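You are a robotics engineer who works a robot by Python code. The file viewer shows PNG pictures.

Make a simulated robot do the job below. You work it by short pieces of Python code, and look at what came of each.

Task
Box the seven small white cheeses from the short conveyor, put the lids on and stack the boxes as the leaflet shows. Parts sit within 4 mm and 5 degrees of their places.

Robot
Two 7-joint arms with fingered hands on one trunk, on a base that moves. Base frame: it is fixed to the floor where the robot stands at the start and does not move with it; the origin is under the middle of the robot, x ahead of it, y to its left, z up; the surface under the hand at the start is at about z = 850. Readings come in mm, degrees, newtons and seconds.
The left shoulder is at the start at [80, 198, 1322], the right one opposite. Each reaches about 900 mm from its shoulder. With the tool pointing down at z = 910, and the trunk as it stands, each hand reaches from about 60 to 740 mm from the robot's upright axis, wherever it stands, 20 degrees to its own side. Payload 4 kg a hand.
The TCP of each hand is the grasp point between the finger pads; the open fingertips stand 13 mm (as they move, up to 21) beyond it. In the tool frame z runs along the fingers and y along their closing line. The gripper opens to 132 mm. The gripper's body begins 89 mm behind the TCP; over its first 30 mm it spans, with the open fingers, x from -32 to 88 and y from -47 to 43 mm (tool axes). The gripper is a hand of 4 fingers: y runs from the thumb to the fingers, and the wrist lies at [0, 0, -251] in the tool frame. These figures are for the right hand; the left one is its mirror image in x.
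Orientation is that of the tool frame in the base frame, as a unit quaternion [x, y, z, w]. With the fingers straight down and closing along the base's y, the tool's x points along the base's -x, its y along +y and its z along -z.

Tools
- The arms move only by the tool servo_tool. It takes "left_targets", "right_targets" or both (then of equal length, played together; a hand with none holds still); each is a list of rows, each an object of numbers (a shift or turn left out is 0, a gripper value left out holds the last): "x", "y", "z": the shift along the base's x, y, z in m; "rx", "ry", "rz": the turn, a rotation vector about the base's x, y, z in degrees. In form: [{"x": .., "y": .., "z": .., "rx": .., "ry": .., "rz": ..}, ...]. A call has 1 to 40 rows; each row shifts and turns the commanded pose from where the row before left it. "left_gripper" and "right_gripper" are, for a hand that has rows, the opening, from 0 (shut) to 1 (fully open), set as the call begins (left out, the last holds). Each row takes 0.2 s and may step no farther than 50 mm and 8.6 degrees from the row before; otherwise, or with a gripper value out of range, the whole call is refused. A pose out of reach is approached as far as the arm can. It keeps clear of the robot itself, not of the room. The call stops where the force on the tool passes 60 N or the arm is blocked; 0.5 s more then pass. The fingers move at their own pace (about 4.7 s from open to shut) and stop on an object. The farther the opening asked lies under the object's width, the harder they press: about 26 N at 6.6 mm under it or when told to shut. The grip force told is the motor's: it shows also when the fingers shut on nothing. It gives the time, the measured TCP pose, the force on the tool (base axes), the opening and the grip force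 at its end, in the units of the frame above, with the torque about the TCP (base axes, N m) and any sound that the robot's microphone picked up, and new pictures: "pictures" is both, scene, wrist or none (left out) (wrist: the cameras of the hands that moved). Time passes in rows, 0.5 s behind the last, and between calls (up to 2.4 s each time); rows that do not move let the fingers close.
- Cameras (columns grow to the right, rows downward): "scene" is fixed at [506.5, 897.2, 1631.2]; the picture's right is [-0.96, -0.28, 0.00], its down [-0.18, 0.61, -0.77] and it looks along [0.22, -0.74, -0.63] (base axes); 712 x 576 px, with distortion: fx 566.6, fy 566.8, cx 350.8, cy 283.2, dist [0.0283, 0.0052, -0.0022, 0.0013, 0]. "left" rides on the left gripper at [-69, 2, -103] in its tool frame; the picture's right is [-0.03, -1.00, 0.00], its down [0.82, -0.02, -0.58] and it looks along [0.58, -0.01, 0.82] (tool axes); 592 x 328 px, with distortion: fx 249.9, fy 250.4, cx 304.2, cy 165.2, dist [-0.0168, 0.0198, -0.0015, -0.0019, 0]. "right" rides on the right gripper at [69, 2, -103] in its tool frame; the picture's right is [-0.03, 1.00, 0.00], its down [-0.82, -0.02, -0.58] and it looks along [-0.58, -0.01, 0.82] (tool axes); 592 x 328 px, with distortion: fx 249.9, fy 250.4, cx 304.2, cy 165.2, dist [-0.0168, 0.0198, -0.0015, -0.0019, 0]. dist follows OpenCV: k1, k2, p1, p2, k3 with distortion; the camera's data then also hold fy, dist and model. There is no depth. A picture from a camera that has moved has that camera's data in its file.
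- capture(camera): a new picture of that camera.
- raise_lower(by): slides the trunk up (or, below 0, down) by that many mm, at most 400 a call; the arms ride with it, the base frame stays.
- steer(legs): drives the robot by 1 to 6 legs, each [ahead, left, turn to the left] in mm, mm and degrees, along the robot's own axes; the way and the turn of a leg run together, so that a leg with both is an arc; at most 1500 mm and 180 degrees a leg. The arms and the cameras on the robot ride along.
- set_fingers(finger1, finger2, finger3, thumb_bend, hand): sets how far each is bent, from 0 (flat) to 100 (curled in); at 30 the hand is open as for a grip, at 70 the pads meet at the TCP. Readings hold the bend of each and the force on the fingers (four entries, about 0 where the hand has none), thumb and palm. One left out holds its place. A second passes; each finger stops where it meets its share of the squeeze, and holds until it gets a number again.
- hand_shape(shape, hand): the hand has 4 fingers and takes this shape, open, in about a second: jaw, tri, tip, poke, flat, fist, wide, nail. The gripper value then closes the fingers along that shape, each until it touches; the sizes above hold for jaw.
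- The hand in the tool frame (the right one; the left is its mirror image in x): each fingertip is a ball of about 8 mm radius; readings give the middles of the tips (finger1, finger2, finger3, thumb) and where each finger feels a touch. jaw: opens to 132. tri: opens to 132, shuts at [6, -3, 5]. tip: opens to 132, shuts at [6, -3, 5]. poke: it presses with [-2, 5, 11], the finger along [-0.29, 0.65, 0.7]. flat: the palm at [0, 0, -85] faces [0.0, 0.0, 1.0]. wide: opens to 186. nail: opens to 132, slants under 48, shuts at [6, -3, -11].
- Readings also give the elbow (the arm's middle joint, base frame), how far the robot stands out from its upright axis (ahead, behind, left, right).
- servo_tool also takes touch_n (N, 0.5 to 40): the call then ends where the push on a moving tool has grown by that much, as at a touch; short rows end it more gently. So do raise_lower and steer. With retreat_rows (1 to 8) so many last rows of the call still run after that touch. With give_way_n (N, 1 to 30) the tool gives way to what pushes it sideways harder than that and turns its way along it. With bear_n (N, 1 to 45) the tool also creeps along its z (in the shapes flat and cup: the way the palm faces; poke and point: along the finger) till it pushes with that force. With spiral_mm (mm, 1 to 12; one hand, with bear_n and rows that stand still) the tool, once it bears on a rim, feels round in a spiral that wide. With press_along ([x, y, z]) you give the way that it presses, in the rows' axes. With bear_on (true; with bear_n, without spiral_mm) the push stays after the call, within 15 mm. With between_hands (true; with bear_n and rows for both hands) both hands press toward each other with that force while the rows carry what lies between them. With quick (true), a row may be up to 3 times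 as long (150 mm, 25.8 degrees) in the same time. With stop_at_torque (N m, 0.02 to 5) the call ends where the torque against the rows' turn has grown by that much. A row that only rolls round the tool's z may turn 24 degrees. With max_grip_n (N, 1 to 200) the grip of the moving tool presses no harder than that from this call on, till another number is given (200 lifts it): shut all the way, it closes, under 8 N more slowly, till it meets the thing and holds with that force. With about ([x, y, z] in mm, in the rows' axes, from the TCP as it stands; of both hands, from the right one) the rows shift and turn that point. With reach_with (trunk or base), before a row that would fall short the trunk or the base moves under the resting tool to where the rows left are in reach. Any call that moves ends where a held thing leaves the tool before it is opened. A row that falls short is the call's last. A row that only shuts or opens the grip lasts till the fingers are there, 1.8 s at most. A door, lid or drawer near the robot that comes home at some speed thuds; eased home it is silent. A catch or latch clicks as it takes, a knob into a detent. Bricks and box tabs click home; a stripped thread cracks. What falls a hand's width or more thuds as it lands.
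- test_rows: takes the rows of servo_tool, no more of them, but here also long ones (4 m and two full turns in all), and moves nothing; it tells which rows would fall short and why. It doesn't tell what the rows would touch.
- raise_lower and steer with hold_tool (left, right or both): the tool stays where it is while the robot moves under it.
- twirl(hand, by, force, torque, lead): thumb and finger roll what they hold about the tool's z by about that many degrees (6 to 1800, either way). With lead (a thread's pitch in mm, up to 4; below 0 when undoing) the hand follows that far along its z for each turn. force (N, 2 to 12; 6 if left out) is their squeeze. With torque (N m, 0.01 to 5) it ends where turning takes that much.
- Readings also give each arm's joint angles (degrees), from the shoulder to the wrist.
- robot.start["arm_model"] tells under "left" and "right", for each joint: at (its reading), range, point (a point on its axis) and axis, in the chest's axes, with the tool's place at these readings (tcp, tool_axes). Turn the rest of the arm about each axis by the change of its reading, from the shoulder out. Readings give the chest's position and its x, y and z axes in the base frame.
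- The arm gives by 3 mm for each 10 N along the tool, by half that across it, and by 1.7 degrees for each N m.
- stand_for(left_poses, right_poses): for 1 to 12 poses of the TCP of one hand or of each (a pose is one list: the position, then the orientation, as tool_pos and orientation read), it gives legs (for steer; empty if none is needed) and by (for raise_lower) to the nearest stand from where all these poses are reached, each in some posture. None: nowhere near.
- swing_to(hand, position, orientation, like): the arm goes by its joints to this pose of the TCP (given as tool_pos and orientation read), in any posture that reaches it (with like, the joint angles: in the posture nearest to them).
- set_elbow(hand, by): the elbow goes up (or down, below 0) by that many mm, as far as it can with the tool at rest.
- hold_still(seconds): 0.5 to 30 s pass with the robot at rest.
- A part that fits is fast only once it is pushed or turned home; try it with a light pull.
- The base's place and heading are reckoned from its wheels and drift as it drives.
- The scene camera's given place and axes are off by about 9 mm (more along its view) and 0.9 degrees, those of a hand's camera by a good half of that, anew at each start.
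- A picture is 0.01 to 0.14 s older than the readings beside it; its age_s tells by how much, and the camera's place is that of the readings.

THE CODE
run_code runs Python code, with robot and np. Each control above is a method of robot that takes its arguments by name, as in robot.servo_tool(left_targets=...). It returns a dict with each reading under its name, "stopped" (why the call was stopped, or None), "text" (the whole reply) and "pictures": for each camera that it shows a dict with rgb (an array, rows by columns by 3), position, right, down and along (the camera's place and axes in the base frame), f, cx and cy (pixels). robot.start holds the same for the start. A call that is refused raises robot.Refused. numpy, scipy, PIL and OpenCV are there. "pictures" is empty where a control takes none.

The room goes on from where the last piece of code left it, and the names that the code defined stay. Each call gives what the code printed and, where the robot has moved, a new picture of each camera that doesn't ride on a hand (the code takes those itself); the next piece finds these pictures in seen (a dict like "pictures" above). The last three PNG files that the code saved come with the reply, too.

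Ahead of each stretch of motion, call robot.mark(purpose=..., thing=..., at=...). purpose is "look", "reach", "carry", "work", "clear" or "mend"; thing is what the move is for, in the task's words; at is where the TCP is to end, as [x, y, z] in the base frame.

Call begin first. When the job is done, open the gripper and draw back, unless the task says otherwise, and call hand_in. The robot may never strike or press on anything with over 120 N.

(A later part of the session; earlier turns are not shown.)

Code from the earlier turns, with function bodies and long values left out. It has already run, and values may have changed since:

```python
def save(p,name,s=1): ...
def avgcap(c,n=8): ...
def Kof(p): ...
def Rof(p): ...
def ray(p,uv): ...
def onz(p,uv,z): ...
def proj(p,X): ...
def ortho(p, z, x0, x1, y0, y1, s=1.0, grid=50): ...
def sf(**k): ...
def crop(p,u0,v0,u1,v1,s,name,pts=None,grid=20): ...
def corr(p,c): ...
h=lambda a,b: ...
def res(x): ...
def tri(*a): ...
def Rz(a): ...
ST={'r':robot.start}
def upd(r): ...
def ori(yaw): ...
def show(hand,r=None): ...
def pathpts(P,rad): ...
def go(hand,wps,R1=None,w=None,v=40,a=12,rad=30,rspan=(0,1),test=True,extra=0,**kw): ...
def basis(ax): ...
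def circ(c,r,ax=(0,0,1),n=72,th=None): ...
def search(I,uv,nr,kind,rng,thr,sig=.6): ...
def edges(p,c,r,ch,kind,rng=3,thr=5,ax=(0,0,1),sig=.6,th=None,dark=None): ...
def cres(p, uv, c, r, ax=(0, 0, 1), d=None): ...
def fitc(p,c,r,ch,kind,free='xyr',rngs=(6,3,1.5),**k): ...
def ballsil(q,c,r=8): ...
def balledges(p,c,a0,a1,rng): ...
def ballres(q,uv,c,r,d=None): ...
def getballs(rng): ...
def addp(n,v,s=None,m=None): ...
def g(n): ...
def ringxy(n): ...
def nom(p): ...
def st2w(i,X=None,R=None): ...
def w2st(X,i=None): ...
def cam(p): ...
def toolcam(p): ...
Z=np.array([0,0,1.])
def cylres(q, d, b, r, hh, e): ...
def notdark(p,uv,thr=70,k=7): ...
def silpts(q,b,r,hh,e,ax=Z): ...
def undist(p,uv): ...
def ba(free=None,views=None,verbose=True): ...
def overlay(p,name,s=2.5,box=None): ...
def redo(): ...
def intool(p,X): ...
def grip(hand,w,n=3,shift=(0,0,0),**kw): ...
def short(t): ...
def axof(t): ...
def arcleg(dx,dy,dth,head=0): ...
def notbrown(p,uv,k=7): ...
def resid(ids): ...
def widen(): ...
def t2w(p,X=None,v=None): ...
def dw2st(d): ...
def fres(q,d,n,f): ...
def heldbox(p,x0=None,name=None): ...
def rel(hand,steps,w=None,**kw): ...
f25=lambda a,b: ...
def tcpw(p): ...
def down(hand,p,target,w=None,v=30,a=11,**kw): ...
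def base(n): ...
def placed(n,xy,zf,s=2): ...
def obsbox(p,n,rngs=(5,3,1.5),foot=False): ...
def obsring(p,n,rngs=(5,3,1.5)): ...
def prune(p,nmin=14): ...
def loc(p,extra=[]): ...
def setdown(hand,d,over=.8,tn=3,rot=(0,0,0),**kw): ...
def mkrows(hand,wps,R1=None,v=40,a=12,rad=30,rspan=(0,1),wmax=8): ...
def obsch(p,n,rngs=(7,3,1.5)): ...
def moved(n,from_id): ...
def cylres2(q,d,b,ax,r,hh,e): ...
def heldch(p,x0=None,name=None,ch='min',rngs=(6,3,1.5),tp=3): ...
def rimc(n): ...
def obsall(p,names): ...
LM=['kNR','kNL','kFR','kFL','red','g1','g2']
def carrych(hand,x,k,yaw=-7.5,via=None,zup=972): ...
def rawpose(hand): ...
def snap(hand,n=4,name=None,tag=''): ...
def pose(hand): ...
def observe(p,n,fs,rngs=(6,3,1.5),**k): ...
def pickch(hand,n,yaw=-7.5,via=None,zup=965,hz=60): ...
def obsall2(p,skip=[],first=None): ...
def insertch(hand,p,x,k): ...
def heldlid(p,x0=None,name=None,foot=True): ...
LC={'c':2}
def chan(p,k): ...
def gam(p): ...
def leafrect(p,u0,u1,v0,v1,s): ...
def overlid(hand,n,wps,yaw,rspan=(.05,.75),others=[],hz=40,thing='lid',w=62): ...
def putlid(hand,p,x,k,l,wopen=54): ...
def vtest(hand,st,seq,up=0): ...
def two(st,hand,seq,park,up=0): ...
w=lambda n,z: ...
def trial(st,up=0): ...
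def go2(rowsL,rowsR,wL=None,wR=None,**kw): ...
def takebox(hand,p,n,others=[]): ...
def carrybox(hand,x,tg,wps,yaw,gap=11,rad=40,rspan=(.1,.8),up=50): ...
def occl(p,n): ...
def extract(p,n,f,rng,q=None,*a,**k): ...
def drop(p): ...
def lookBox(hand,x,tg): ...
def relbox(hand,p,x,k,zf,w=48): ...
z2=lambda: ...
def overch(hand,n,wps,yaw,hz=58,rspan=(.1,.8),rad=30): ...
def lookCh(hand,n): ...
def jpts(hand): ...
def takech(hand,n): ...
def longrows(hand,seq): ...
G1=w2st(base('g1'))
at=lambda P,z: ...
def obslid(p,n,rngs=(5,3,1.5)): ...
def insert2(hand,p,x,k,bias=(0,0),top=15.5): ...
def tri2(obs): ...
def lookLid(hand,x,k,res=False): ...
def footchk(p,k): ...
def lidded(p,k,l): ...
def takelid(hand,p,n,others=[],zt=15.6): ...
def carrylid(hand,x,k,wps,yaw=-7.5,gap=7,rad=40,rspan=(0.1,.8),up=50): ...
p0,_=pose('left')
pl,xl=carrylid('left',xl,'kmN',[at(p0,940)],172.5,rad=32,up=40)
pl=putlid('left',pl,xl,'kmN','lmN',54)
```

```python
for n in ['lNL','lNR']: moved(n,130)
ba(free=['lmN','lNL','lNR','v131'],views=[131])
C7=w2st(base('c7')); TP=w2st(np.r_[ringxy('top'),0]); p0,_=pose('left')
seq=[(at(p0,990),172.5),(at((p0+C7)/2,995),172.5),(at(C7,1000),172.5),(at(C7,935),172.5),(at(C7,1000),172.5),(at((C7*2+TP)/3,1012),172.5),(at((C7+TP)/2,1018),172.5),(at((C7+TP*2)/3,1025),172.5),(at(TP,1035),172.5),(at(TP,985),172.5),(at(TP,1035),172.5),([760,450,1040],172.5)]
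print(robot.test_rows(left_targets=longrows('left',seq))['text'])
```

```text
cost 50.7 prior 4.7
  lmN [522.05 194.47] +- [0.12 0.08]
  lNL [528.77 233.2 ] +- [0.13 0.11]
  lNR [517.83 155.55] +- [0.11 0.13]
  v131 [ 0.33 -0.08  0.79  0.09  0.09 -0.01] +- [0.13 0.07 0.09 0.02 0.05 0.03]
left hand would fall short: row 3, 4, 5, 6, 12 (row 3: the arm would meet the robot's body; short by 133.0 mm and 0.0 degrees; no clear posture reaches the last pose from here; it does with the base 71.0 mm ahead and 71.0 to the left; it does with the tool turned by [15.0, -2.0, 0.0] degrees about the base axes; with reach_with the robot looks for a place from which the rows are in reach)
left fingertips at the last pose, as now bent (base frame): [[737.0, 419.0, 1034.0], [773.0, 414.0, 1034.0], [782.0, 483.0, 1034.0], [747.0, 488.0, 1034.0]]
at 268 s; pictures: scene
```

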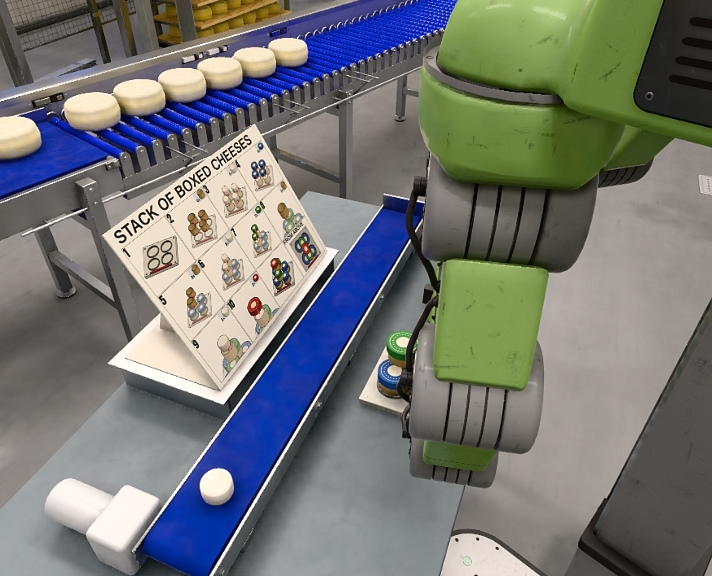

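```python
def T_(hand,seq):
    t=robot.test_rows(**{hand+'_targets':longrows(hand,seq)})['text']; return t.split('\n')[0][:330]
for yaw in (172.5,127.5,82.5):
    for z in (965,985):
        seq=[(at(p0,985),172.5),([770,390,985],yaw),(at(C7,z),yaw),(at(C7,935),yaw)]
        print(yaw,z,T_('left',seq))
```

```text
172.5 965 every row is in reach
172.5 985 every row is in reach
127.5 965 left hand would fall short: row 3 (row 3: the arm would meet the robot's body; short by 125.0 mm and 0.0 degrees; another posture of the arm reaches the last pose; with reach_with the robot looks for a place from which the rows are in reach)
127.5 985 left hand would fall short: row 3 (row 3: the arm would meet the robot's body; short by 123.0 mm and 0.0 degrees; another posture of the arm reaches the last pose; with reach_with the robot looks for a place from which the rows are in reach)
82.5 965 left hand would fall short: row 3 (row 3: the arm would meet the robot's body; short by 128.0 mm and 0.0 degrees; another posture of the arm reaches the last pose; with reach_with the robot looks for a place from which the rows are in reach)
82.5 985 left hand would fall short: row 3 (row 3: the arm would meet the robot's body; short by 127.0 mm and 0.0 degrees; another posture of the arm reaches the last pose; with reach_with the robot looks for a place from which the rows are in reach)
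at 268 s; pictures: scene
```

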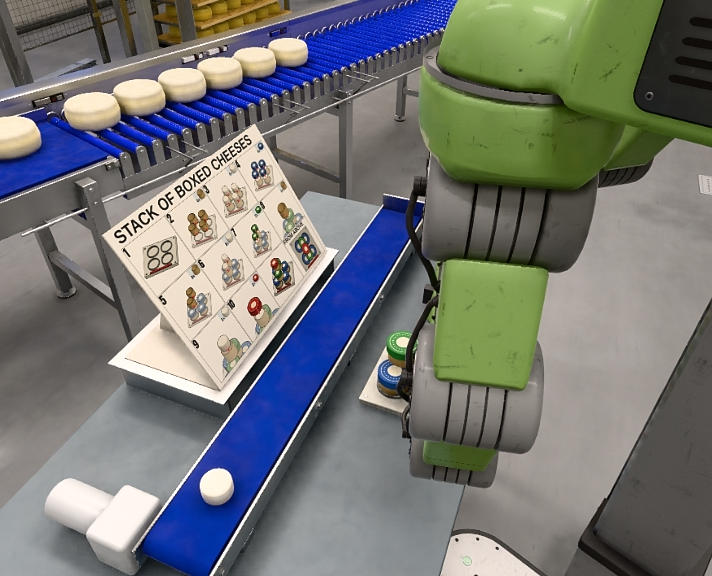

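```python
for via in ([770,390,978],[740,380,975],[785,400,975]):
  for hz in (52,60):
    rows=mkrows('left',[at(p0,982),via,C7+Z*hz],ori(172.5),45,(11,7),30)
    end=C7+Z*hz
    more=[end-end+[0,0,24-hz],[0,0,40],np.array(via)+Z*15-(C7+Z*64),np.array(at(TP,1035))-via-Z*15,[0,0,-50]]
    t=robot.test_rows(left_targets=rows+[dict(x=m[0]/1000,y=m[1]/1000,z=m[2]/1000) for m in more])['text']
    print(via,hz,len(rows),t.split('\n')[0][:250])
```

```text
[770, 390, 978] 52 16 every row is in reach
[770, 390, 978] 60 16 every row is in reach
[740, 380, 975] 52 16 every row is in reach
[740, 380, 975] 60 16 every row is in reach
[785, 400, 975] 52 16 every row is in reach
[785, 400, 975] 60 16 every row is in reach
at 268 s; pictures: scene
```

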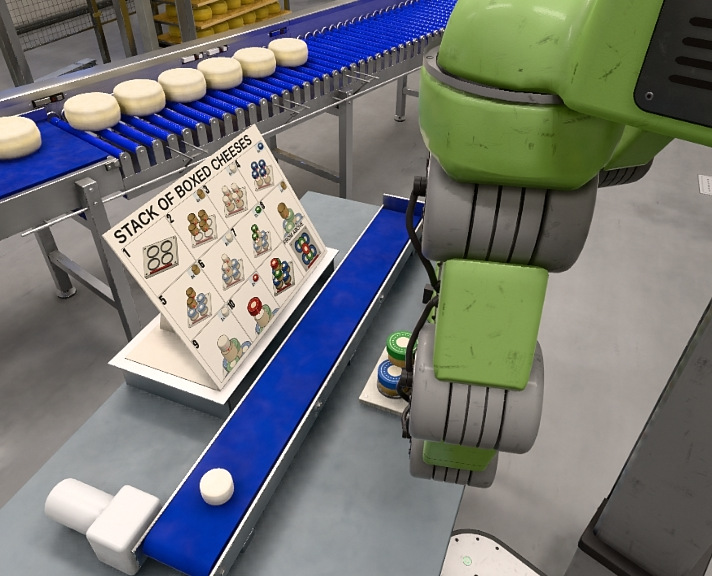

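```python
robot.mark(purpose='reach',thing='cheese',at=list((C7+Z*24).round()))
go('left',[at(p0,986),[760,385,980],C7+Z*57],ori(172.5),rad=30,v=45,a=(11,7))
pl=lookCh('left','c7'); print(jpts('left').round())
pr=snap('right',4,None,'over B3'); obsbox(pr,'B3',(8,4,3,1.5),foot=True); loc(pr); d=base('B3')-tcpw(pr); print(d)
assert np.hypot(*d[:2])<4
xr=takebox('right',pr,'B3')
```

```text
t 271.1 stop None | pos [794.9, 524.7, 967.3] rot [172.32   0.11   0.01] F [0.1, -1.5, -0.5] w 54.3 gf 0.1 ff [0.0, 0.0, 0.1, 0.0, 0.0, 0.0] chest [333.0, 364.5, 1414.6]
    left joints allow a turn about the tool's z of: [50.0, -160.0]
view 132 over c7
cost 21.8 prior 0.7
  v132 [ 0.38 -0.27  0.71  0.   -0.    0.  ] +- [0.23 0.12 0.42 0.08 0.08 0.08]
over [ -0.99  -0.51 -57.16]
[[ 491.  506. 1515.]
 [ 491.  506. 1415.]
 [ 394.  499. 1278.]
 [ 497.  506. 1140.]
 [ 601.  513. 1143.]
 [ 793.  526. 1219.]
 [ 793.  526. 1149.]
 [ 793.  526.  968.]]
view 133 over B3
cost 22.5 prior 0.3
  v133 [ 0.09  0.47 -0.21  0.01 -0.01  0.  ] +- [0.11 0.08 0.22 0.08 0.08 0.08]
[ -0.    -0.27 -64.02]
t 272.3 stop None | pos [597.3, -314.9, 874.2] rot [17.25  0.13  0.1 ] F [0.3, 0.2, 0.8] w 53.7 gf 0.0 ff [0.1, 0.0, 0.1, 0.1, 0.0, 0.0] chest [333.0, 364.5, 1414.6]
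    right joints allow a turn about the tool's z of: [190.0, -160.0]
view 134 around B3
cost 21.5 prior 0.7
  v134 [ 0.04 -0.59  0.5   0.01 -0.02 -0.  ] +- [0.13 0.09 0.2  0.08 0.08 0.08]
corr [0.03 0.54 0.19]
t 274.1 stop None | pos [597.6, -315.0, 874.3] rot [17.25  0.13  0.1 ] F [-0.3, 0.8, 0.5] w 38.1 gf 4.3 ff [3.0, 2.7, 3.4, 0.0, 2.5, 0.0] chest [332.9, 364.5, 1414.6]
    left_mean force: [0.09, -0.14, -0.23]
    right_mean force: [-0.18, -0.4, -0.1]
    right_touch: [[14.6, 19.8, 5.2], [-15.0, 20.4, 5.0], [-14.7, -21.8, 4.8], [15.2, -21.4, 4.6]]
    right joints allow a turn about the tool's z of: [190.0, -160.0]
   tips [[17.9, 25.9, 5.1], [-18.0, 26.2, 4.7], [-18.5, -27.0, 5.3], [18.0, -26.8, 5.5]]
view 135 B3 held
held box [-0.44 -0.47 24.05 -0.16 -0.63] n 72 26 rms 0.12
at 274 s; pictures: scene, a.png, c.png, b.png
```

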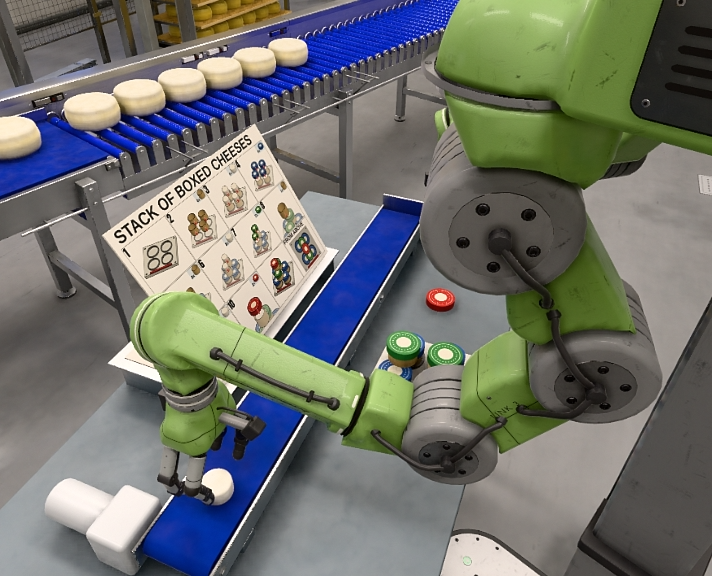

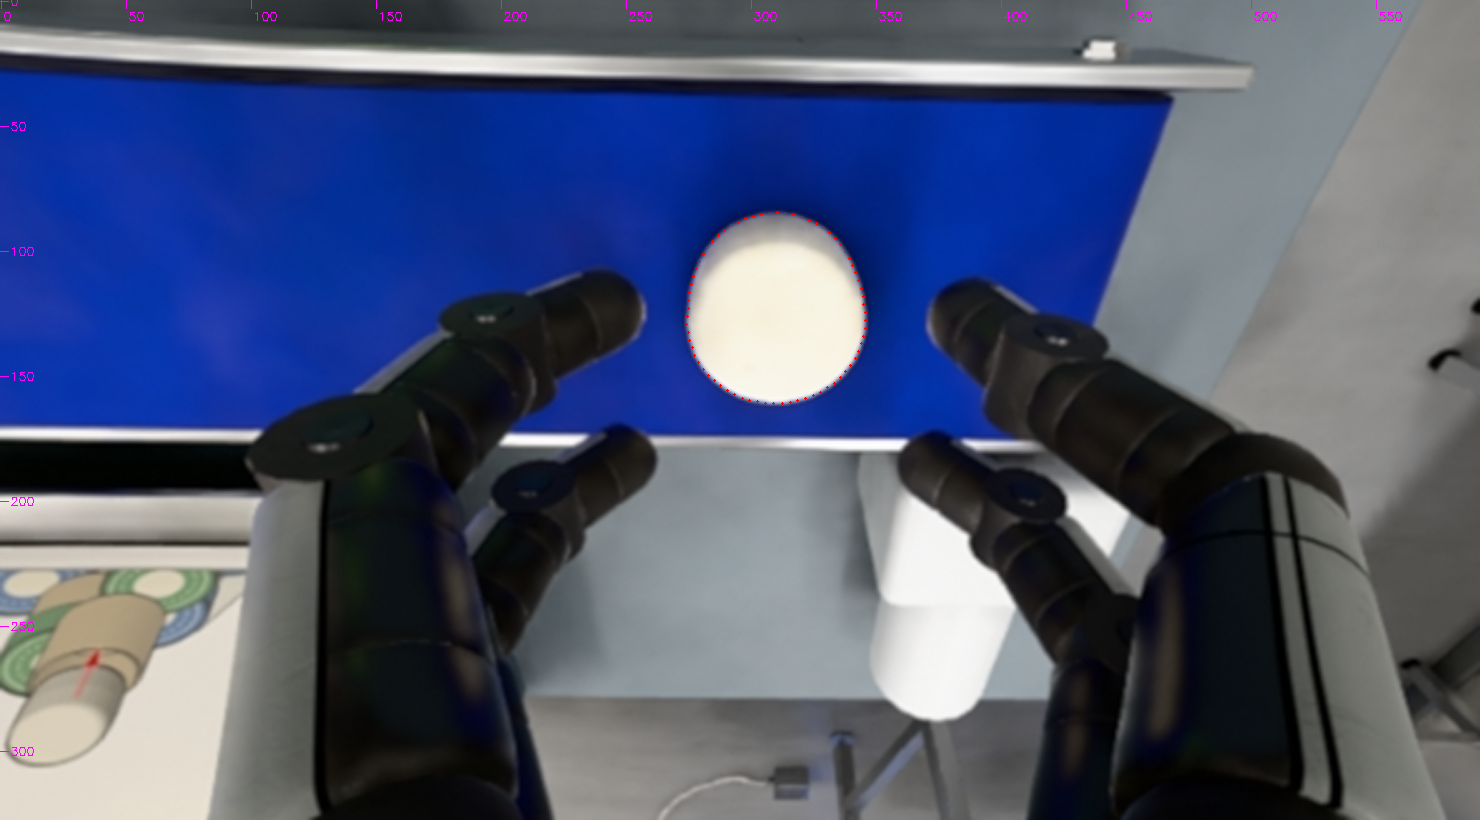

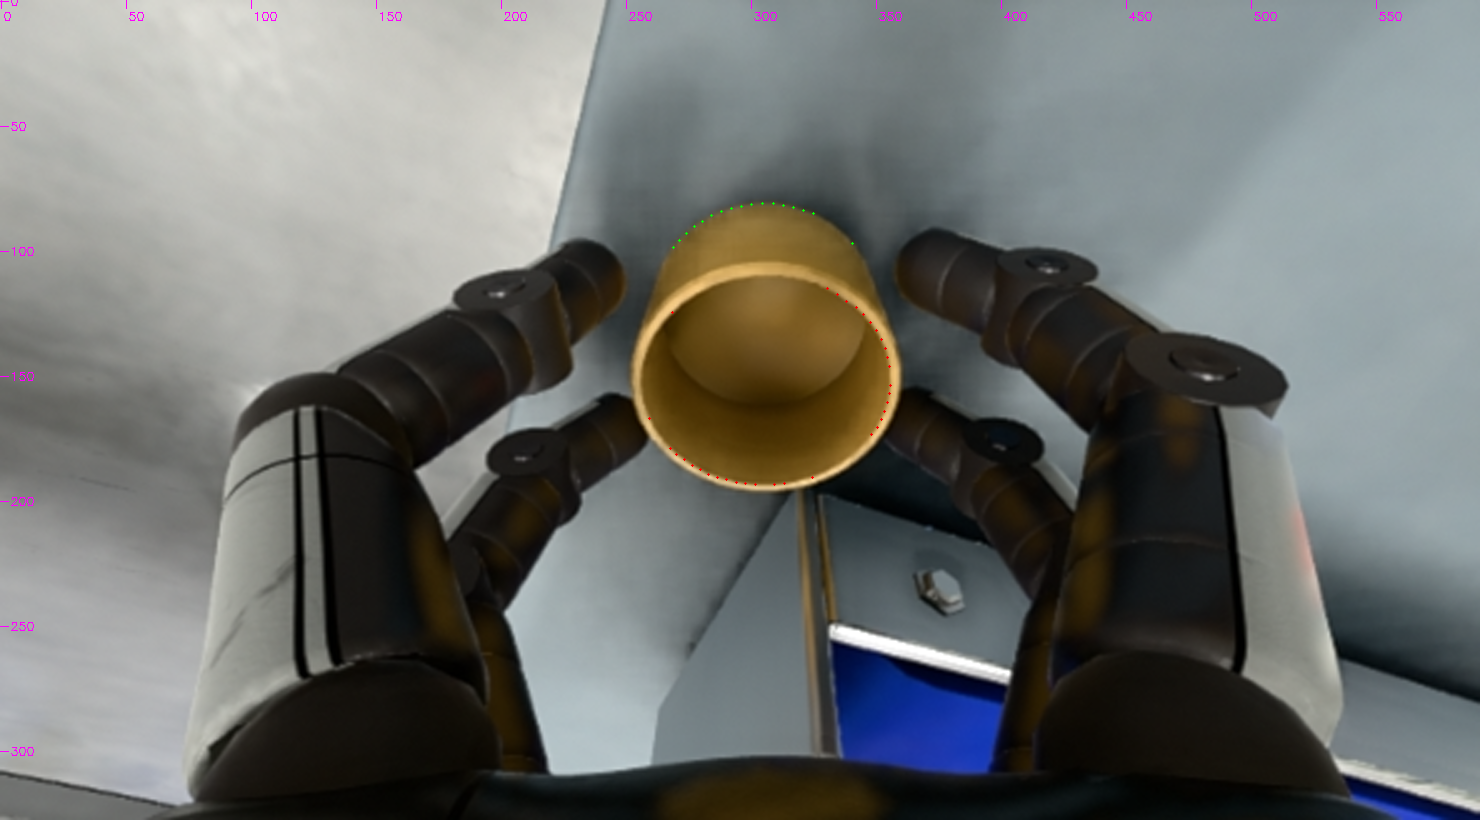

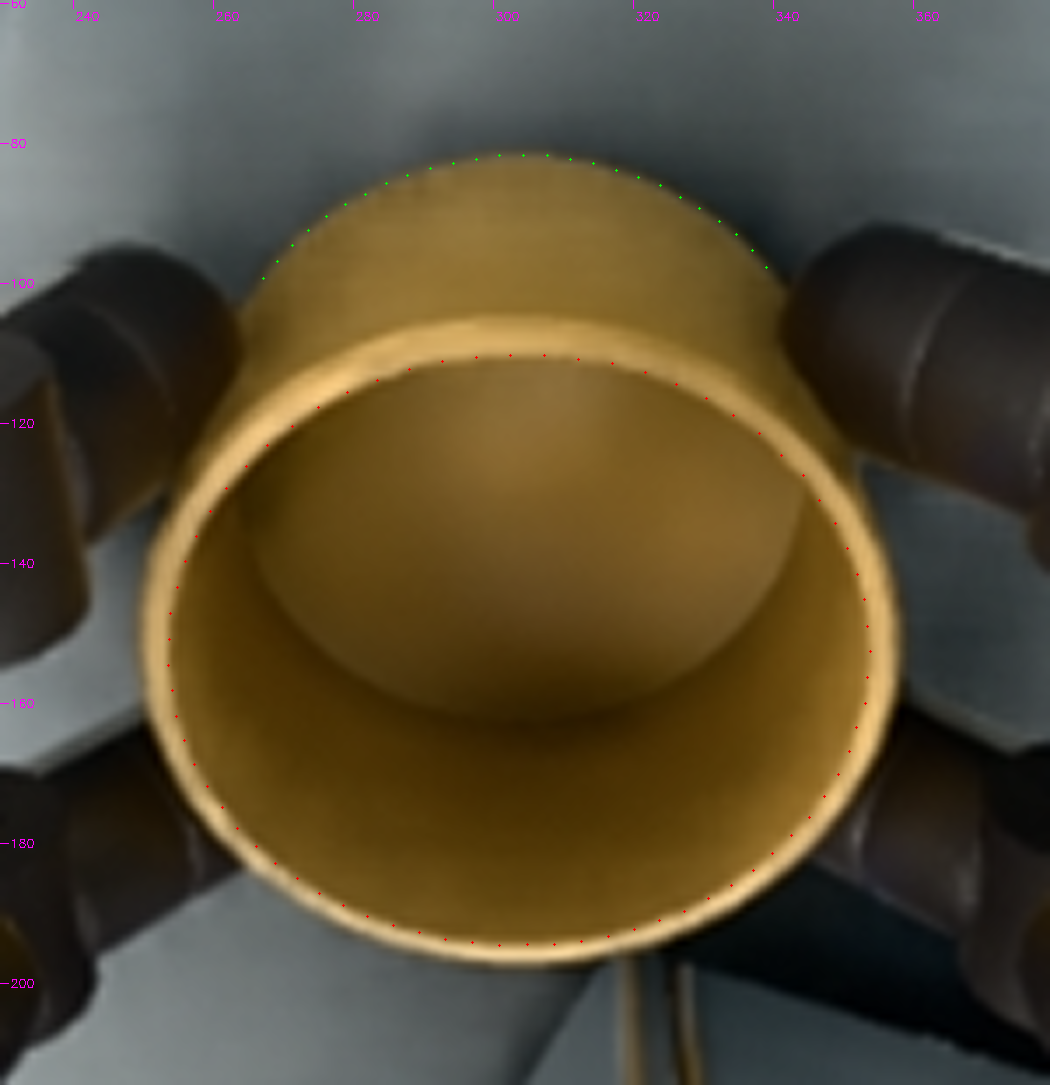

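```python
z3=lambda:z2()+g('hb')-g('ov')+g('hl')+.1
tgT=np.r_[(ringxy('top')*2+(base('lmF')+base('lmN'))[:2]/2)/3,z3()]; print(tgT,ringxy('top'))
p0,_=pose('right')
pr,xr=carrybox('right',xr,tgT,[[p0[0]-8,p0[1]-2,992]],-7.5,rad=28,rspan=(.3,.85),up=35)
resid([pr['id']])
```

```text
[559.48 189.8  936.42] [559.76 189.66]
t 279.2 stop None | pos [561.7, 193.1, 972.2] rot [-7.8   0.13 -0.22] F [0.0, -0.2, -0.4] w 38.1 gf 3.4 ff [3.2, 2.7, 3.4, 0.0, 2.5, 0.0] chest [331.5, 365.2, 1414.4]
    left_mean force: [0.08, -0.13, -0.35]
    right_mean force: [0.38, -0.1, -0.19]
    right_touch: [[14.7, 19.4, 5.2], [-15.5, 19.6, 5.1], [-15.2, -21.9, 5.0], [15.2, -22.6, 5.2]]
    right joints allow a turn about the tool's z of: [140.0, -230.0]
view 136 box low
held box [-0.33 -0.49 24.04 -0.18 -0.39] n 72 26 rms 0.12
  no 136 lFR lout 4
  no 136 lFR l1 3
  no 136 lFL lout 8
  no 136 lFL l1 9
  no 136 lmF lout 0
  no 136 lmF l1 0
  no 136 lmN lout 7
cost 31.7 prior 5.0
cost 31.7 prior 5.0
  v136 [ 0.48  0.43  0.54  0.16  0.01 -0.02] +- [0.07 0.04 0.1  0.02 0.06 0.02]
to go [  0.54   0.24 -13.34] [-0.22 -0.14 57.3 ]
(136, 'red', 'lout') 56 m -0.08 s 0.08
(136, 'red', 'l1') 72 m -0.04 s 0.05
(136, 'lNR', 'lout') 28 m -0.09 s 0.13
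(136, 'lNR', 'l1') 38 m -0.00 s 0.07
(136, 'lNL', 'lout') 25 m -0.13 s 0.15
(136, 'lNL', 'l1') 33 m 0.01 s 0.05
(136, 'lmN', 'l1') 49 m -0.03 s 0.05
at 279 s; pictures: scene, b.png, a.png
```

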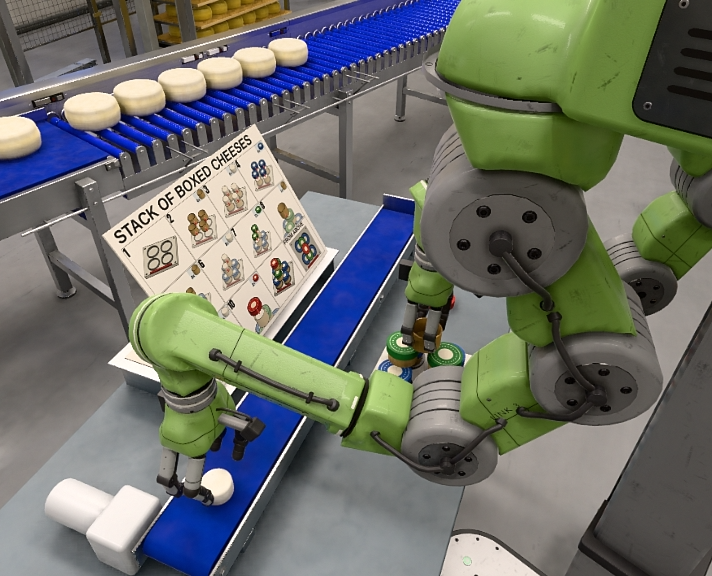

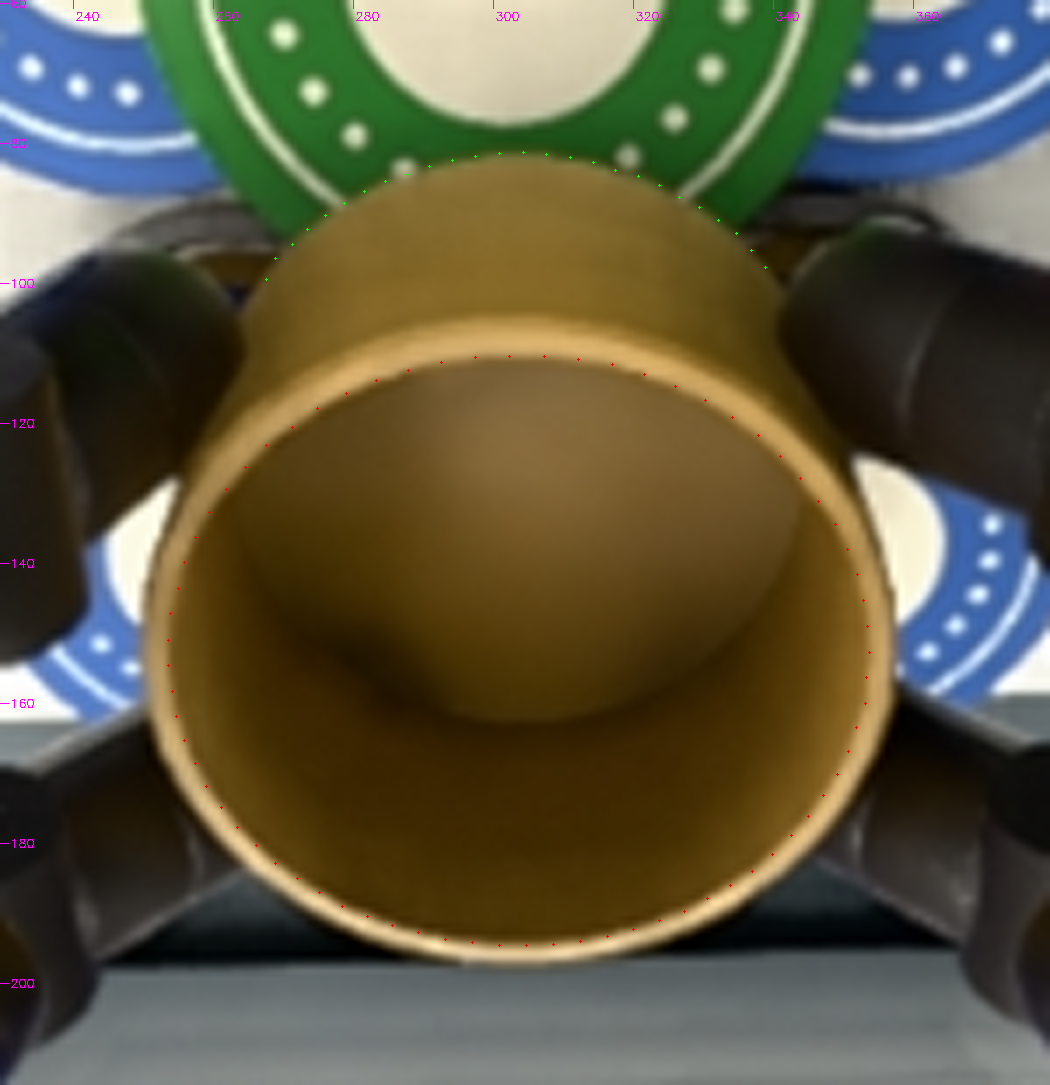

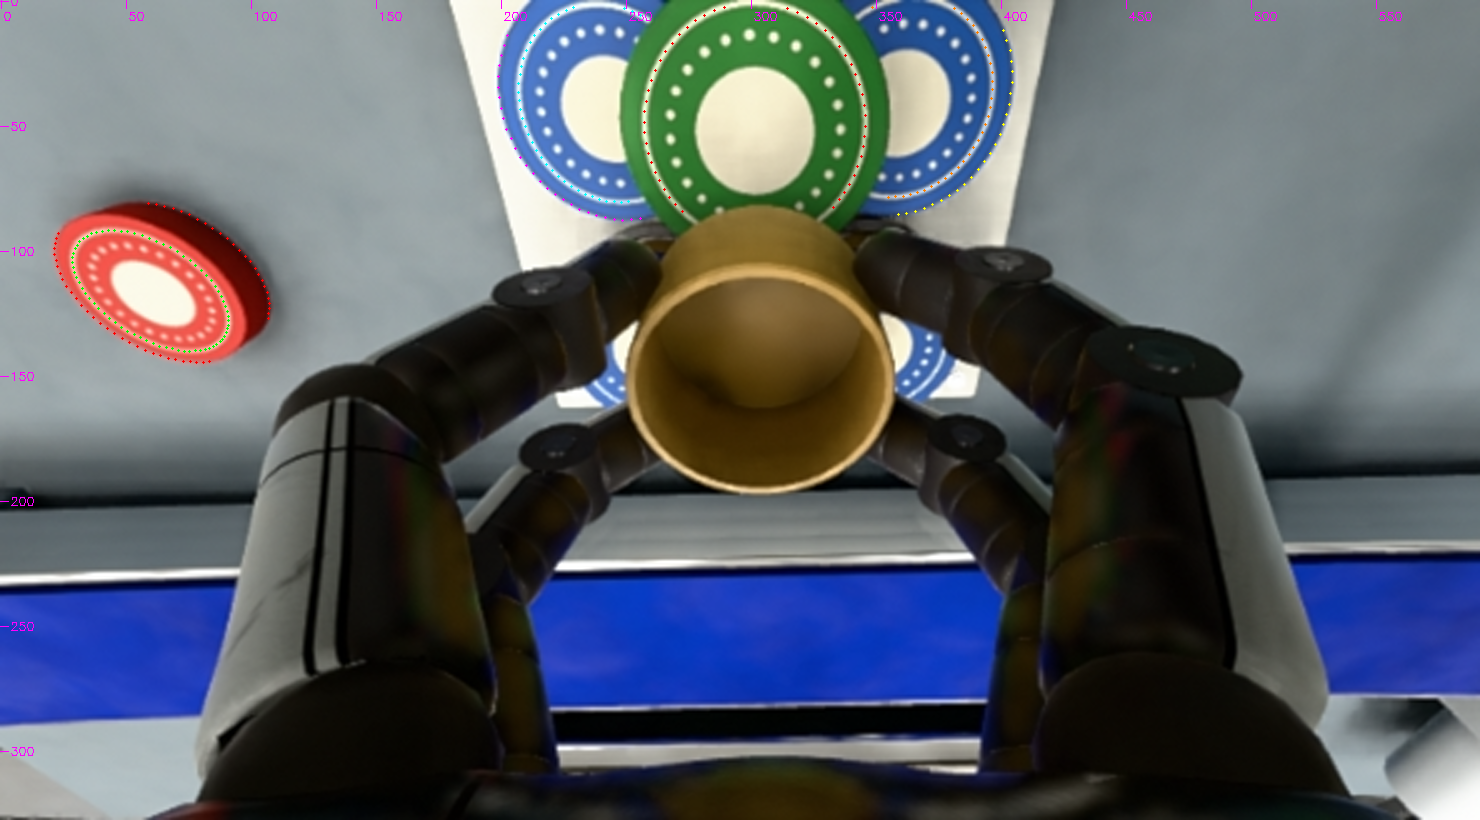

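```python
d=dw2st(tgT-t2w(pr,xr[:3])); h_=-d[2]-3
rel('right',[(d[0]*.7,d[1]*.7,-h_*.6),(0,0,-h_*.4)],touch_n=2.5)
pr,xr=lookBox('right',xr,tgT); d=dw2st(tgT-t2w(pr,xr[:3])); h_=-d[2]+.4; c=d[:2]*(.7 if np.hypot(*d[:2])>.6 else 0)
rel('right',[(c[0],c[1],-h_*.45),(0,0,-h_*.55)],touch_n=2.5)
pr,xr=lookBox('right',xr,tgT)
```

```text
t 280.1 stop None | pos [562.5, 192.2, 962.2] rot [-7.68  0.13 -0.22] F [0.2, -0.7, -0.4] w 38.1 gf 4.3 ff [3.3, 2.7, 3.4, 0.0, 2.5, 0.1] chest [331.6, 364.8, 1417.6]
    right_touch: [[15.0, 19.8, 5.3], [-15.0, 19.9, 5.0], [-14.8, -22.0, 5.1], [15.2, -21.5, 4.7]]
    right joints allow a turn about the tool's z of: [140.0, -230.0]
view 137 box low
held box [-0.45 -0.45 24.12 -0.28 -0.52] n 72 26 rms 0.17
  no 137 lFR lout 5
  no 137 lFR l1 5
  no 137 lFL lout 8
  no 137 lFL l1 9
  no 137 lmF lout 10
  no 137 lmF l1 0
  no 137 lmN lout 7
cost 34.5 prior 6.6
cost 34.5 prior 6.6
  v137 [-0.35 -0.55  0.94  0.14  0.02 -0.11] +- [0.06 0.04 0.09 0.02 0.06 0.02]
to go [ 0.24  1.16 -2.89] [-0.31 -0.22 57.3 ]
t 281.4 stop stopped in row 2 (right hand): the force on the tool changed by as much as was asked; the commanded pose now lies on the row's line, as far along as the tool got | pos [562.1, 193.0, 959.2] rot [-7.68  0.13 -0.22] F [1.1, 0.2, 1.7] w 38.1 gf 3.8 ff [3.3, 2.9, 3.6, 0.0, 2.6, 0.0] chest [331.5, 365.0, 1417.5]
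    right_touch: [[15.0, 20.4, 5.2], [-14.4, 19.5, 4.7], [-14.8, -22.5, 5.2], [14.7, -22.2, 4.9]]
    right joints allow a turn about the tool's z of: [140.0, -230.0]
    stopped in row 2 (right hand): the force on the tool changed by as much as was asked; the commanded pose now lies on the row's line, as far along as the tool got
view 138 box low
held box [-0.48 -0.48 23.89 -0.13 -0.3 ] n 72 26 rms 0.21
  no 138 lFR lout 6
  no 138 lFR l1 6
  no 138 lFL lout 7
  no 138 lFL l1 9
  no 138 lmN lout 7
cost 44.1 prior 7.2
cost 44.1 prior 7.2
  v138 [-0.2   0.5   0.69  0.18 -0.08 -0.05] +- [0.05 0.04 0.08 0.02 0.06 0.02]
to go [-0.02  0.1  -0.5 ] [-0.07 -0.08 57.3 ]
at 281 s; pictures: scene, b.png, a.png
```

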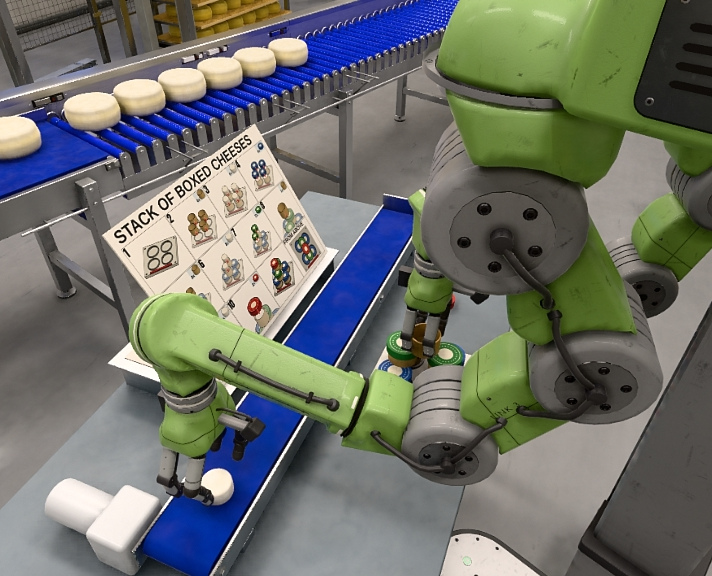

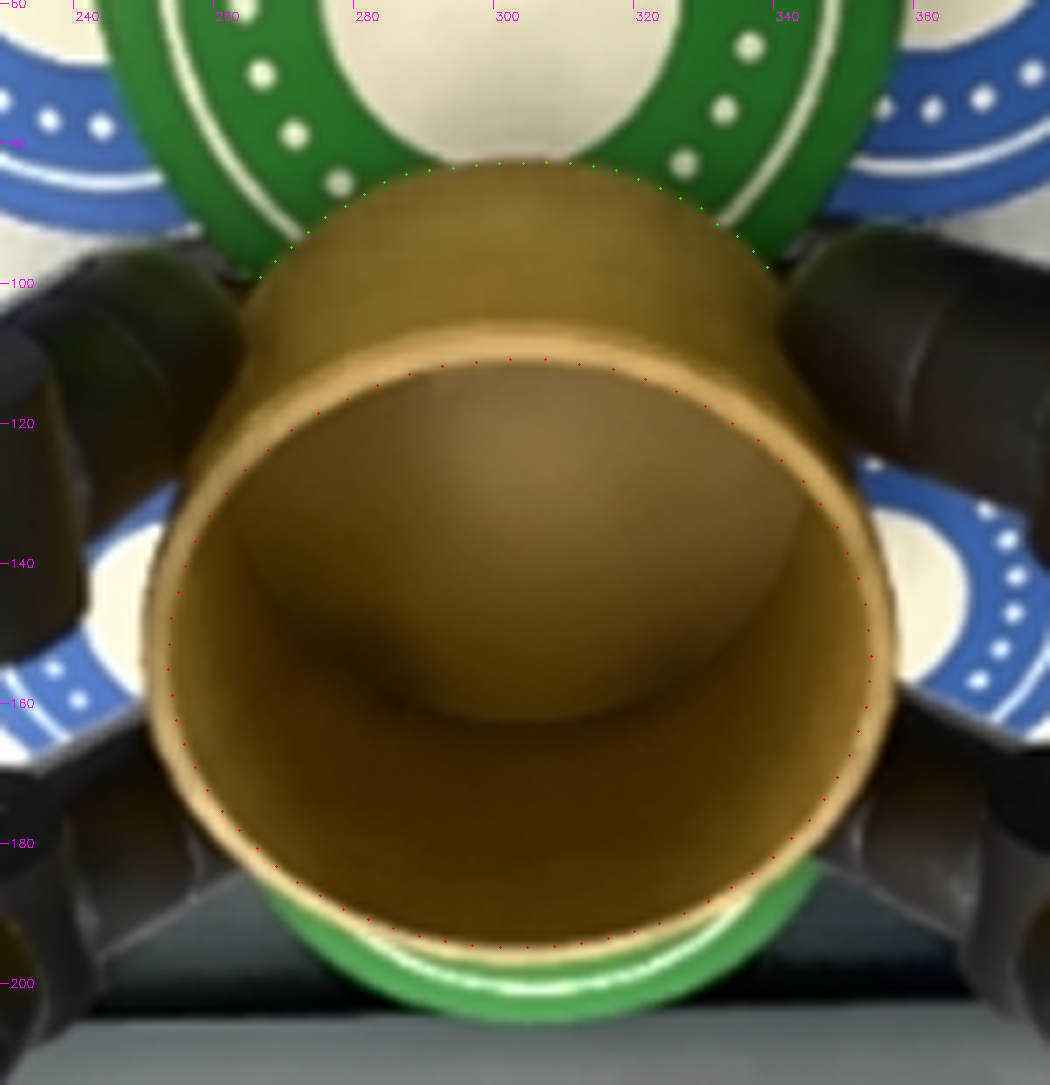

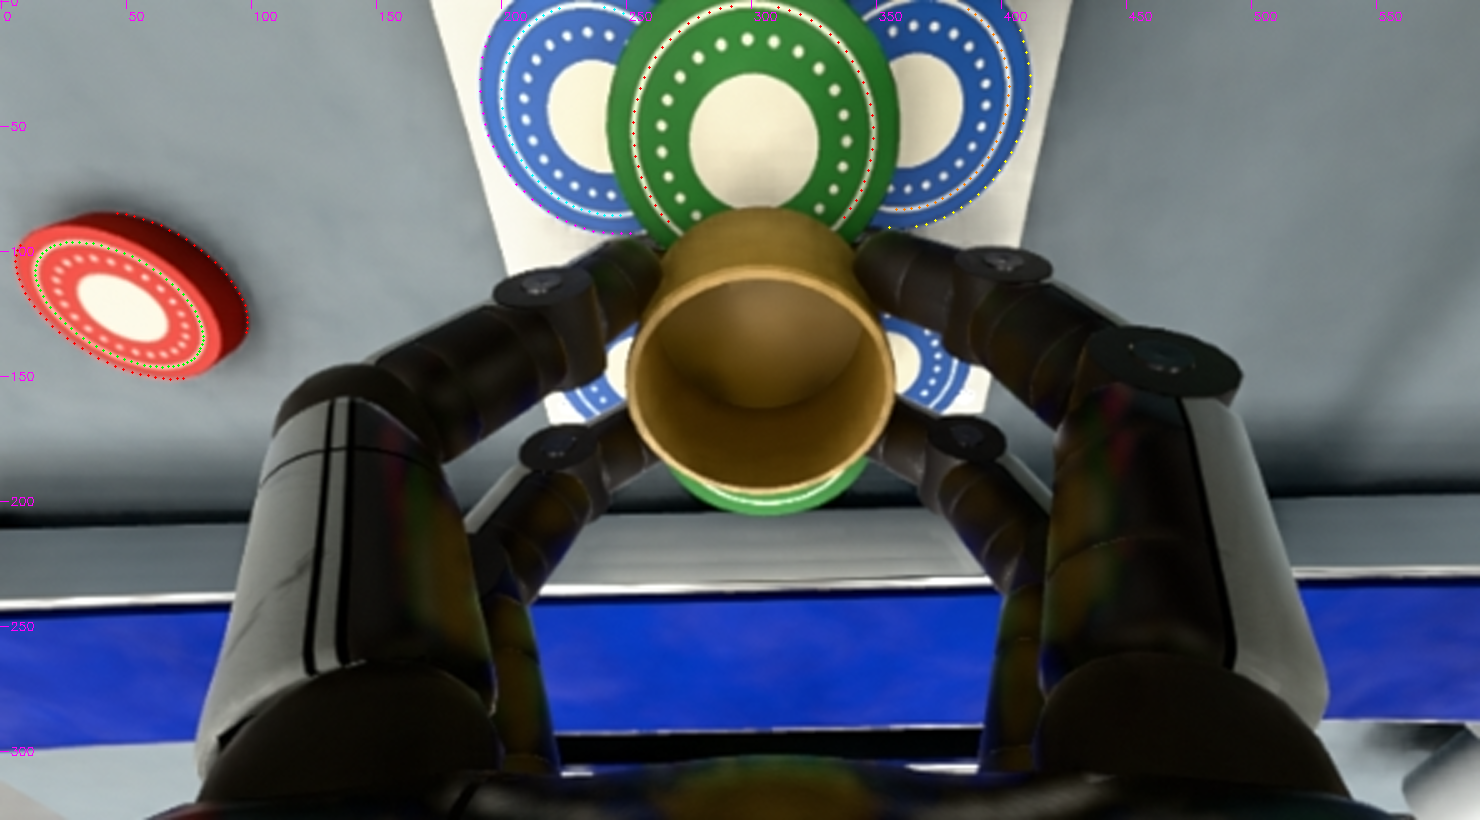

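```python
z3=lambda:z2()+g('hb')-g('ov')+g('hl')+.3
pr=relbox('right',pr,xr,'ktop',z3,w=50); print(base('ktop'),tgT)
RD_=w2st(base('red')); p0,_=pose('right'); q0,_=pose('left')
a=longrows('right',[(at(p0,1020),-7.5),(at(RD_,985),-7.5),(at(RD_,892),-7.5)])
b=longrows('left',[(at(C7,935),172.5),(at(C7,980),172.5),([760,385,1000],172.5),(at(TP,1035),172.5),(at(TP,985),172.5),(at(TP,1030),172.5),([770,400,1010],172.5)])
z_=[dict(x=0.)]
print(robot.test_rows(right_targets=a+z_*len(b),left_targets=z_*len(a)+b)['text'])
```

```text
t 282.8 stop None | pos [562.0, 192.9, 958.7] rot [-7.68  0.13 -0.22] F [-0.5, 0.8, 0.2] w 49.9 gf 0.1 ff [0.1, 0.0, 0.1, 0.1, 0.0, 0.0] chest [331.5, 364.8, 1417.4]
    left_mean force: [-0.26, 0.06, -0.08]
    right_mean force: [0.22, -0.07, 0.9]
    right joints allow a turn about the tool's z of: [140.0, -230.0]
view 139 box released
  no 139 lFR lout 4
  no 139 lFR l1 4
  no 139 lFL lout 8
  no 139 lFL l1 13
  no 139 lmN lout 7
cost 40.9 prior 7.3
cost 40.9 prior 7.3
  v139 [-0.16  0.45  0.69  0.18 -0.07 -0.05] +- [0.05 0.04 0.08 0.02 0.06 0.02]
  no 139 lFR lout 4
  no 139 lFR l1 5
  no 139 lFL lout 8
  no 139 lFL l1 13
  no 139 lmN lout 8
cost 41.0 prior 7.3
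cost 41.0 prior 7.3
  v139 [-0.16  0.46  0.69  0.18 -0.07 -0.05] +- [0.05 0.04 0.08 0.02 0.05 0.02]
cost 44.5 prior 6.7
  v139 [-0.15  0.46  0.65  0.18 -0.07 -0.05] +- [0.05 0.04 0.07 0.02 0.05 0.02]
  ktop [559.33 189.45] +- [0.08 0.06]
held box [-0.23 -0.53 23.53 -0.07 -0.21] n 72 26 rms 0.2
free fit [559.19 189.49 936.79] [ 0.05 -0.02 57.3 ]
(139, 'red', 'lout') 56 m -0.06 s 0.10
(139, 'red', 'l1') 72 m -0.03 s 0.06
(139, 'lNR', 'lout') 28 m -0.20 s 0.14
(139, 'lNR', 'l1') 39 m -0.02 s 0.10
(139, 'lNL', 'lout') 23 m -0.20 s 0.18
(139, 'lNL', 'l1') 33 m 0.02 s 0.07
(139, 'lmN', 'l1') 49 m -0.08 s 0.07
(139, 'lmF', 'lout') 14 m -0.05 s 0.12
(139, 'ktop', 'rimin') 67 m 0.10 s 0.20
[559.33 189.45 936.62] [559.48 189.8  936.42]
every row is in reach
left fingertips at the last pose, as now bent (base frame): [[747.0, 367.0, 1005.0], [783.0, 363.0, 1005.0], [792.0, 432.0, 1005.0], [756.0, 437.0, 1005.0]]
right fingertips at the last pose, as now bent (base frame): [[546.0, -2.0, 886.0], [582.0, -5.0, 886.0], [574.0, -70.0, 886.0], [538.0, -66.0, 886.0]]
at 283 s; pictures: scene, c.png
```

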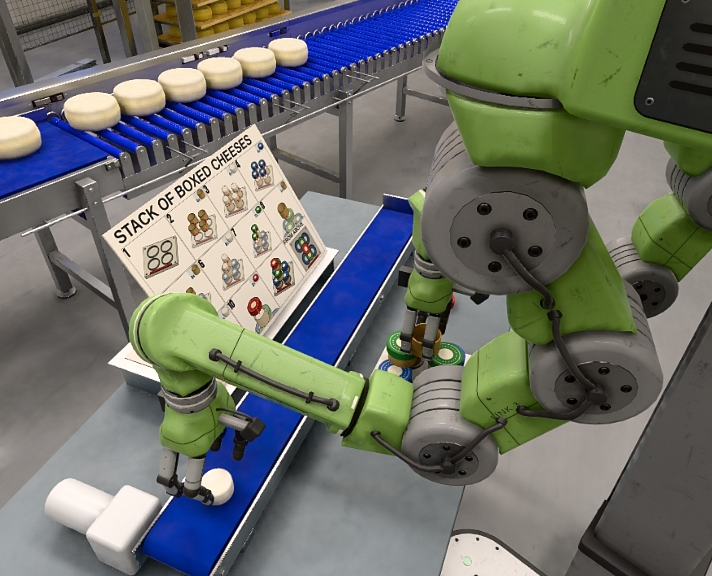

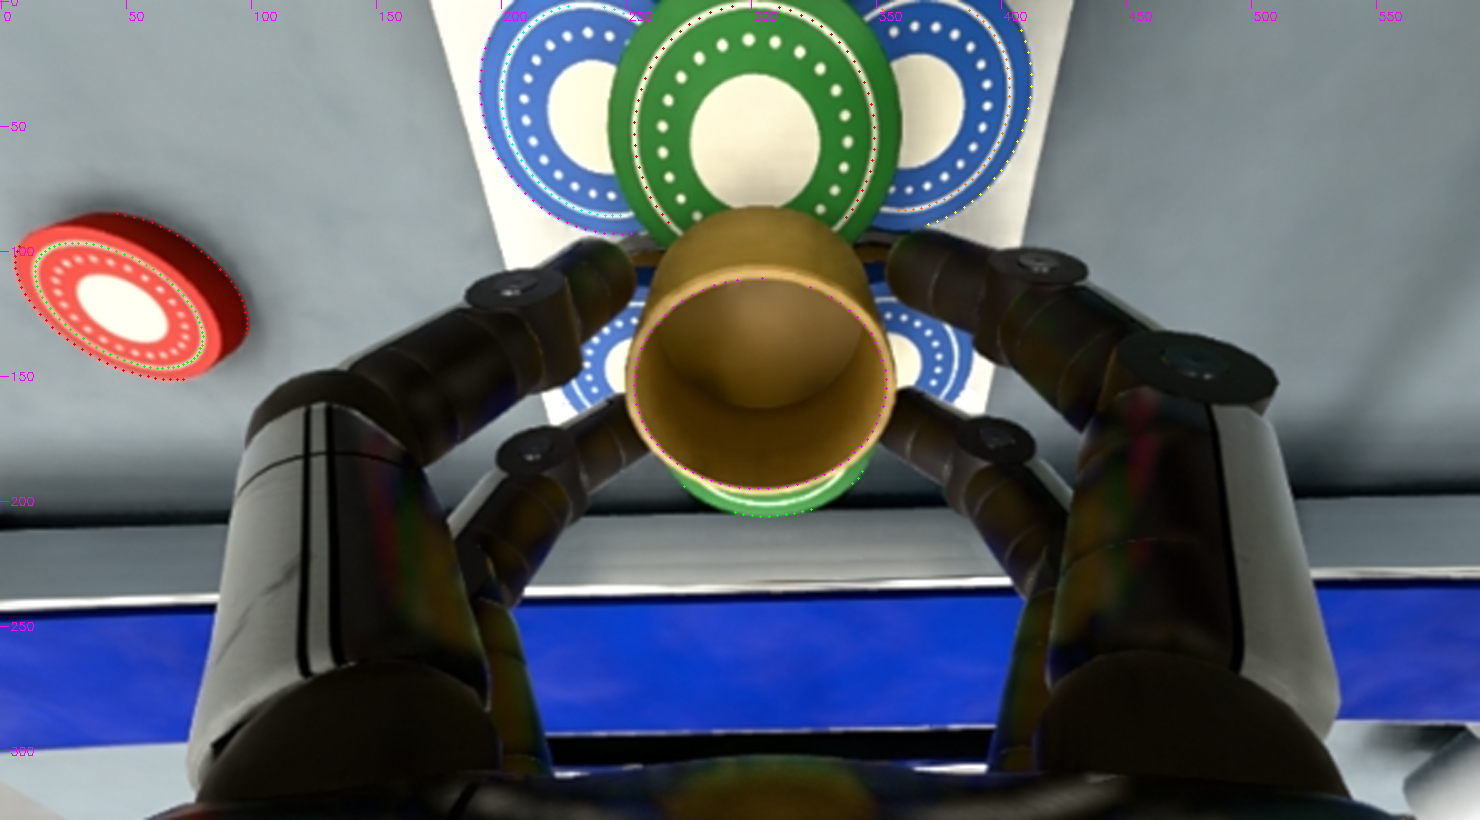

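```python
LC['c']=0
p0,_=pose('right')
pr=overlid('right','red',[at(p0,1030),at(RD_,985)],-7.5,hz=42)
xl=takech('left','c7')
```

```text
t 285.8 stop None | pos [559.5, -34.9, 890.9] rot [-7.34  0.34  0.02] F [-0.8, -0.5, -0.2] w 61.5 gf 0.1 ff [0.0, 0.0, 0.0, 0.0, 0.1, 0.0] chest [331.2, 363.9, 1421.7]
    right joints allow a turn about the tool's z of: [160.0, -160.0]
view 140 over red
cost 28.3 prior 0.5
  v140 [ 0.54  0.07 -0.27  0.01 -0.02  0.  ] +- [0.08 0.05 0.15 0.08 0.08 0.08]
over [ -0.08  -1.84 -41.24]
view 141 over c7
cost 20.6 prior 0.7
  v141 [ 0.72  0.33  0.23  0.   -0.   -0.  ] +- [0.24 0.12 0.43 0.08 0.08 0.08]
over [ -0.96  -1.13 -57.29]
t 287.6 stop None | pos [793.0, 523.3, 933.5] rot [172.32   0.11   0.01] F [-0.1, -0.7, -0.6] w 54.3 gf 0.0 ff [0.0, 0.0, 0.0, 0.1, 0.1, 0.1] chest [331.4, 364.8, 1412.7]
    left joints allow a turn about the tool's z of: [110.0, -160.0]
view 142 around c7
cost 24.5 prior 4.4
  v142 [ 1.51 -0.08  1.44  0.   -0.    0.  ] +- [0.2  0.09 0.29 0.08 0.08 0.08]
corr [ 0.1  -0.32 -0.7 ]
t 289.8 stop None | pos [793.2, 523.4, 933.5] rot [172.32   0.11   0.01] F [0.2, 0.0, -0.4] w 25.2 gf 4.0 ff [3.1, 3.6, 2.8, 0.0, 3.8, 0.0] chest [331.4, 364.8, 1412.7]
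    left_mean force: [-0.23, -0.51, 0.17]
    left_touch: [[-15.1, 16.4, 5.2], [14.9, 17.9, 4.8], [14.9, -15.8, 4.8], [-15.2, -15.2, 5.0]]
    right_mean force: [-0.11, -0.1, 0.15]
    left joints allow a turn about the tool's z of: [110.0, -160.0]
   tips [[-18.3, 20.8, 5.0], [18.2, 21.9, 5.6], [17.8, -20.4, 5.4], [-19.4, -19.7, 5.2]]
view 143 c7 held
held cheese [ 1.06  0.69 23.72 -0.51  1.08] n 48 rms 0.15
at 290 s; pictures: scene, a.png, c.png, b.png
```

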